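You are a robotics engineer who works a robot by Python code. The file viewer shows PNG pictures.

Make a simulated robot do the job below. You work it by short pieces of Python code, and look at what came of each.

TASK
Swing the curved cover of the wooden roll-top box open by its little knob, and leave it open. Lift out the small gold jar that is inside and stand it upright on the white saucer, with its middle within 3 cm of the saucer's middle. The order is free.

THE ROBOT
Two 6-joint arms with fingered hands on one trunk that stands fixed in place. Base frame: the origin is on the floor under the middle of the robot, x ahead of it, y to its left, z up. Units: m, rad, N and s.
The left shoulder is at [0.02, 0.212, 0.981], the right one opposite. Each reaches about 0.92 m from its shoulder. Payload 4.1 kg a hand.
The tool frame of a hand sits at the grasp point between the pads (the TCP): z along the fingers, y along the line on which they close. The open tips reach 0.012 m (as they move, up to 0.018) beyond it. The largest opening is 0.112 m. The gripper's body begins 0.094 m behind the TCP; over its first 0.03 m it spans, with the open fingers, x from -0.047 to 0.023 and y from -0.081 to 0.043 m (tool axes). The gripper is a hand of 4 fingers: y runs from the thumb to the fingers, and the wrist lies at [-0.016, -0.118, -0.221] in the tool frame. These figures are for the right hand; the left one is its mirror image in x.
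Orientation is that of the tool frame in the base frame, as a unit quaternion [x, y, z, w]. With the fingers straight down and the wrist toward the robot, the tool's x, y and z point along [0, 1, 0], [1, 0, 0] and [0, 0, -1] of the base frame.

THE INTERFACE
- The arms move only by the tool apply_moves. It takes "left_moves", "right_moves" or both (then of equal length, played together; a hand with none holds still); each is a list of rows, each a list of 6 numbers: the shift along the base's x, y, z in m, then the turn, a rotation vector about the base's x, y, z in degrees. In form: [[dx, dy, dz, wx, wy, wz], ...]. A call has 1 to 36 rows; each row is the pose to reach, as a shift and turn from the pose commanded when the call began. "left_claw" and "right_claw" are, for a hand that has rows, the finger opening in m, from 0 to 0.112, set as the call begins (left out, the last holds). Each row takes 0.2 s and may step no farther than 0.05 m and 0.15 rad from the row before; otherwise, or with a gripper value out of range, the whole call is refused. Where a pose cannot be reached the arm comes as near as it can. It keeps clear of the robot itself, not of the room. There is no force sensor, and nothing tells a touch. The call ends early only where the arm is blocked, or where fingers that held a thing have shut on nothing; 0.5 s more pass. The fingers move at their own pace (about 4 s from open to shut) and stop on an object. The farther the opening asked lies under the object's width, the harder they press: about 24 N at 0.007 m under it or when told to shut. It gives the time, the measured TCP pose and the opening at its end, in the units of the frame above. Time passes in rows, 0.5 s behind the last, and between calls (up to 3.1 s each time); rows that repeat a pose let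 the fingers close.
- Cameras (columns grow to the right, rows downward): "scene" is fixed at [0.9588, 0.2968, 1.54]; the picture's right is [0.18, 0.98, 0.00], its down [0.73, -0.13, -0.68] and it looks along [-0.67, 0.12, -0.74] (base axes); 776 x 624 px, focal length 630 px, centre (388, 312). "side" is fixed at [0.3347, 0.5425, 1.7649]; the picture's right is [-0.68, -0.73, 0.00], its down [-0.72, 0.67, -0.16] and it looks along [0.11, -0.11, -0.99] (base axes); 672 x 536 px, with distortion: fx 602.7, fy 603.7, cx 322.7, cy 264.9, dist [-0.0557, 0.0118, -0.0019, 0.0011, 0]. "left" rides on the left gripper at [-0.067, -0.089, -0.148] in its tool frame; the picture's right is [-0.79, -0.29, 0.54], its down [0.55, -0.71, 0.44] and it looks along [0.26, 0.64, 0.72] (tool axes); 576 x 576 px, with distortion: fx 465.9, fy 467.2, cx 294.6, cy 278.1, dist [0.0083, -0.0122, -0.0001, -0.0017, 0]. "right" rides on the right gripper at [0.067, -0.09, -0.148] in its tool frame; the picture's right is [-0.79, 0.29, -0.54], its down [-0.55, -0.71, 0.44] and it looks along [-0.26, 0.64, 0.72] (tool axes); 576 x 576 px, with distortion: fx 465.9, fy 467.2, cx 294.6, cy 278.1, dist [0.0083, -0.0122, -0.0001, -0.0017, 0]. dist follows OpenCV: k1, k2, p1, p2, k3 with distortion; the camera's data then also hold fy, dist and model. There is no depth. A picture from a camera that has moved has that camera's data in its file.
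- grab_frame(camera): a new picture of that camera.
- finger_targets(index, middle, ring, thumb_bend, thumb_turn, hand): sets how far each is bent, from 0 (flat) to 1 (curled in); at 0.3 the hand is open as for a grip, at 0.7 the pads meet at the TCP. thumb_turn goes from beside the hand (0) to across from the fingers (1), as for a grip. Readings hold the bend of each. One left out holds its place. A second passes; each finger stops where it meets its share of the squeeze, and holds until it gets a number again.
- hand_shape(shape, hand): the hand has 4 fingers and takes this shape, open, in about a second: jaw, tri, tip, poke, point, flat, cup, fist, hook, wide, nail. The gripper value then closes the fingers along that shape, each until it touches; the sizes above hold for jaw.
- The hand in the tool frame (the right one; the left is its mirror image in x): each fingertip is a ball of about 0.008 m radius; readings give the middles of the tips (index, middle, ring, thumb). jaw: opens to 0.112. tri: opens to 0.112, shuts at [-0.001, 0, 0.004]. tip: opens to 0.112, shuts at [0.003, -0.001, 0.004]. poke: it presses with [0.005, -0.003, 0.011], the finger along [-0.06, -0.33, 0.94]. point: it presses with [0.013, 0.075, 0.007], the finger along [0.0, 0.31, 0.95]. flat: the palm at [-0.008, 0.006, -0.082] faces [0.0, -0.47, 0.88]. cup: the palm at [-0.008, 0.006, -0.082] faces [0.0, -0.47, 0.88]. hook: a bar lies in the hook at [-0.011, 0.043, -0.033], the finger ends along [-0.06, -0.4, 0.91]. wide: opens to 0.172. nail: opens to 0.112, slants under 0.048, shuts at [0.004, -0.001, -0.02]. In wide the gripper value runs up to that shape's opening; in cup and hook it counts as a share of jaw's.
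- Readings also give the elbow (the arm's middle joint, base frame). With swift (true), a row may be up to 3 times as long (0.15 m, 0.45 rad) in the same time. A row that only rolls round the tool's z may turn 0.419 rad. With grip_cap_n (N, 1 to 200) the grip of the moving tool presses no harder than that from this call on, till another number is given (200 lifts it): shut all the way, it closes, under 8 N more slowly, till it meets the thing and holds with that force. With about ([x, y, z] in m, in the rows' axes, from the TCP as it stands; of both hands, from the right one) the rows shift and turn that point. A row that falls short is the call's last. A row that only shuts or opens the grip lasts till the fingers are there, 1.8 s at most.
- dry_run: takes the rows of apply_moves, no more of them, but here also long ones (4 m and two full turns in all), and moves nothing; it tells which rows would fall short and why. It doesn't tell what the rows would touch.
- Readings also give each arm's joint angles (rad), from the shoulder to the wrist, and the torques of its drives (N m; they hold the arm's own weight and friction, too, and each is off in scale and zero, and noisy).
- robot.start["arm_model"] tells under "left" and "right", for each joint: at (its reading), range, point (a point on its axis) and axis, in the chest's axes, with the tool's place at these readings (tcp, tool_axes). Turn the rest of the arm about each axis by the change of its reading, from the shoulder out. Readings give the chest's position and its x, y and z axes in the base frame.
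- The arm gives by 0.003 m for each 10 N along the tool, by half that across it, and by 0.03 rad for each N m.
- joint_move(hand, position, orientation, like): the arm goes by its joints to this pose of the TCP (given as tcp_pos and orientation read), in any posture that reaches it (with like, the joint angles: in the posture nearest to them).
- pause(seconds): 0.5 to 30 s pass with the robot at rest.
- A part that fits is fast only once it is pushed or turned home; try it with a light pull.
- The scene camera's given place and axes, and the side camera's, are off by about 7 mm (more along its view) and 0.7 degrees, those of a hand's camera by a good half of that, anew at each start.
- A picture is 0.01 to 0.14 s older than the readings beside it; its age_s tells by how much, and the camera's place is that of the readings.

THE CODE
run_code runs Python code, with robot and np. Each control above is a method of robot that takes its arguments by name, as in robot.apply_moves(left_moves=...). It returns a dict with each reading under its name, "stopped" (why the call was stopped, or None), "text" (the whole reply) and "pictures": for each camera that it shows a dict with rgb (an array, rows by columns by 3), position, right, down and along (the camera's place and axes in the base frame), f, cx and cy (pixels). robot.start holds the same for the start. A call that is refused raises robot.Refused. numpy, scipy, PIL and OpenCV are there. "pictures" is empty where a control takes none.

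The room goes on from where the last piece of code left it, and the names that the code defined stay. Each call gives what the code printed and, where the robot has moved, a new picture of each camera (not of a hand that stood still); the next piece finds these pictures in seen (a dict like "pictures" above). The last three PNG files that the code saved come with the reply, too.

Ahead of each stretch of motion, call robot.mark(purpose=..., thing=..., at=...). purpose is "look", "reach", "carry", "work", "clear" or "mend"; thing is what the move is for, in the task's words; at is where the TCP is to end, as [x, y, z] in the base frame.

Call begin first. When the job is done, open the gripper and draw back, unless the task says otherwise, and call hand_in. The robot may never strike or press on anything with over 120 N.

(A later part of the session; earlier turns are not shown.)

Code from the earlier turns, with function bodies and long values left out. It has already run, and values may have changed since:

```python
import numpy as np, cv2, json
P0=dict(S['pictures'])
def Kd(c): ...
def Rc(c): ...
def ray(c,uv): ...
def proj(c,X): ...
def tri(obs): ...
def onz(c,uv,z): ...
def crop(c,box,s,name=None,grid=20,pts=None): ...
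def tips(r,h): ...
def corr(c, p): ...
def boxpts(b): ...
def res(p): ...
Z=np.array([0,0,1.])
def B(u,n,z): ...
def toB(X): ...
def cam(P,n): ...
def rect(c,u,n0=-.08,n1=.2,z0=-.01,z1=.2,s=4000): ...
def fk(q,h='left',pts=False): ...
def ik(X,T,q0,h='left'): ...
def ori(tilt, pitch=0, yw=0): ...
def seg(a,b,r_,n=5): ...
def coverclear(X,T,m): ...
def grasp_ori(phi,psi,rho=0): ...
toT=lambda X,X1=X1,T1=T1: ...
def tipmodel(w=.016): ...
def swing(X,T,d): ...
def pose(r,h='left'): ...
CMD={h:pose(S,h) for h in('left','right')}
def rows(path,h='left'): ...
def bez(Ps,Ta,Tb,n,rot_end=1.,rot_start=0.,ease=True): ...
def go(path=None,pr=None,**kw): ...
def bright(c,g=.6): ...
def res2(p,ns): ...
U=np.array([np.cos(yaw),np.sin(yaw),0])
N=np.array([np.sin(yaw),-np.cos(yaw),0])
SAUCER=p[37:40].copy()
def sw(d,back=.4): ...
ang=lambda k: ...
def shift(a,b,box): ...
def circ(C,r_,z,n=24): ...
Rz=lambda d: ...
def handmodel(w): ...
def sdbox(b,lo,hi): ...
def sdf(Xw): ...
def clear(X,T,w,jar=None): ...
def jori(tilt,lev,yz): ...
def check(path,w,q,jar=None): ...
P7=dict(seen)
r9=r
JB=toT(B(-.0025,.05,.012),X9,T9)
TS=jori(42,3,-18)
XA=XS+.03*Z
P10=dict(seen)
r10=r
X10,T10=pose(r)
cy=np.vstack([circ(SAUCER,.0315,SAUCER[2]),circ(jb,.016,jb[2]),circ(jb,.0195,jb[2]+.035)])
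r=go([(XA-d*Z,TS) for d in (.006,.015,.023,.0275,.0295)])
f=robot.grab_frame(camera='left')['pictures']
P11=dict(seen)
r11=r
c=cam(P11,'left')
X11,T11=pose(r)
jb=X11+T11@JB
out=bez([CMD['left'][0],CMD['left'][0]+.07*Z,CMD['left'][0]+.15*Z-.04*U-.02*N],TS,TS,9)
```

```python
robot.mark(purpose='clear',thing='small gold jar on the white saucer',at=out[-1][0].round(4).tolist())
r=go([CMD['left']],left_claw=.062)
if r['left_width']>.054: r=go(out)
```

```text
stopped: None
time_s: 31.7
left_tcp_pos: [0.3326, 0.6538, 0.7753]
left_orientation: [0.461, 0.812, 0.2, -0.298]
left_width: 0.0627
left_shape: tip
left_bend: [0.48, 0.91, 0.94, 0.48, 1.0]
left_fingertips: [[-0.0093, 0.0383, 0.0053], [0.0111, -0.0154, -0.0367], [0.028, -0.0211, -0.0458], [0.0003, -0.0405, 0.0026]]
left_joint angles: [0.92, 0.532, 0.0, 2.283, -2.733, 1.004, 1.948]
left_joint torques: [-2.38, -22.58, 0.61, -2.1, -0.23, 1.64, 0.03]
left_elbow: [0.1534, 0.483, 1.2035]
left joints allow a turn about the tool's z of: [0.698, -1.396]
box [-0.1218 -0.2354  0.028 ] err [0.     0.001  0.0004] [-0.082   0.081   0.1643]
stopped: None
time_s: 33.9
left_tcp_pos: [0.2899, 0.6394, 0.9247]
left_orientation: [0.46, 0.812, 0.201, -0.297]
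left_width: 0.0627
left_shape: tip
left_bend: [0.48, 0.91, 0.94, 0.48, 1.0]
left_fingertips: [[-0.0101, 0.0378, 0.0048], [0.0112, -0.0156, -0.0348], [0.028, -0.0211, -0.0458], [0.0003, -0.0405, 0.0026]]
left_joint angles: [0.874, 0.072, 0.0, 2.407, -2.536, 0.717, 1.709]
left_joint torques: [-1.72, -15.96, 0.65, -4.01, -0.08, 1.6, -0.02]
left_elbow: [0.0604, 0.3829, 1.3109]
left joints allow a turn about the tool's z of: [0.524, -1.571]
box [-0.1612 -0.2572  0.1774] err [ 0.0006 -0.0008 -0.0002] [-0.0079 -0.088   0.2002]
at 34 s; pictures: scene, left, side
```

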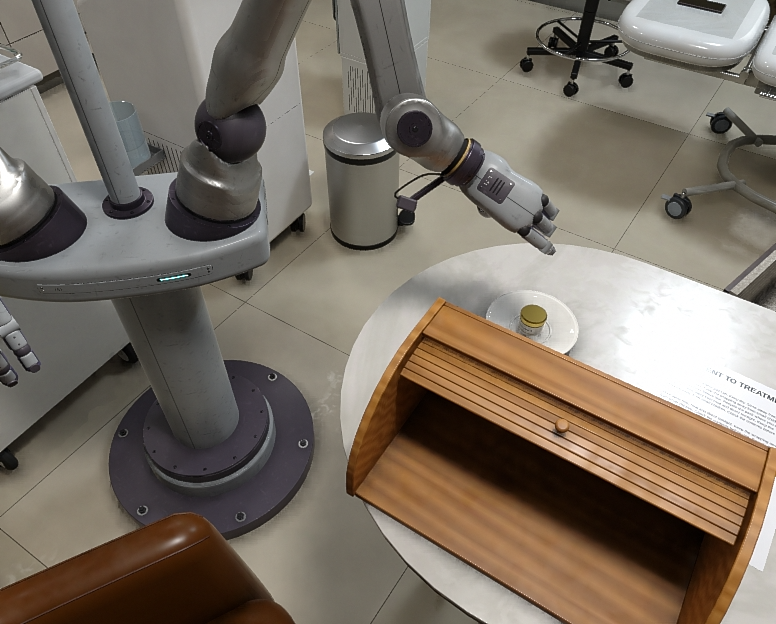

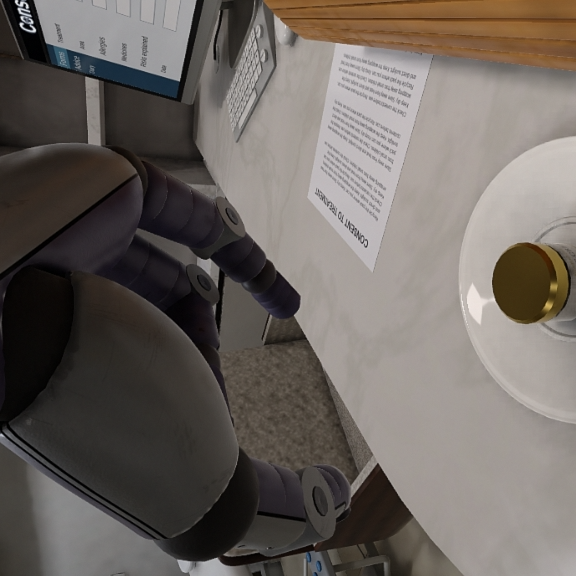

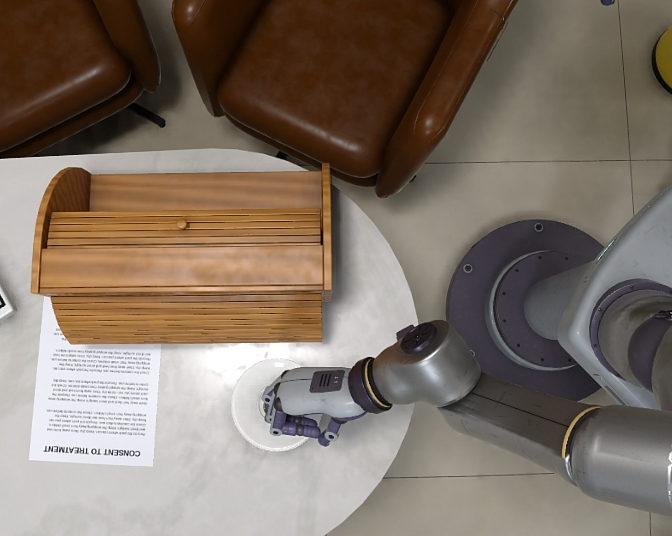

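```python
P12=dict(seen)
Jf,e=tri([(cam(P12,'scene'),(533.5,313.5)),(cam(P12,'left'),(521.5,283))]);print(toB(Jf),e,'offset from saucer',np.linalg.norm((Jf-SAUCER)[:2]))
print('knob shift px',shift(P7['scene'],P12['scene'],(548,412,578,440)),'saucer shift px',shift(P0['scene'],P12['scene'],(560,300,590,350)))
crop(cam(P12,'scene'),(470,275,600,450),5,'a.png',20)
```

```text
[-0.1251 -0.236   0.0378] [array([ 0.3, -0.3]), array([ 1.3, -0.7])] offset from saucer 0.0024335284698035983
knob shift px [ 0.11 -0.09] saucer shift px [0.12 0.  ]
at 34 s; pictures: a.png
```

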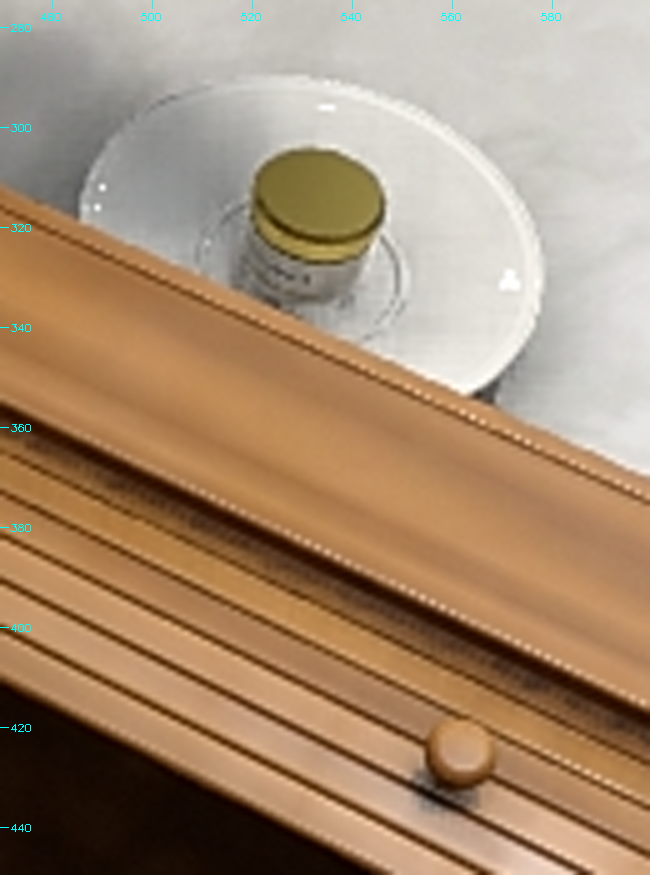

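Request:
hand_in()

```text
Handed in.
```

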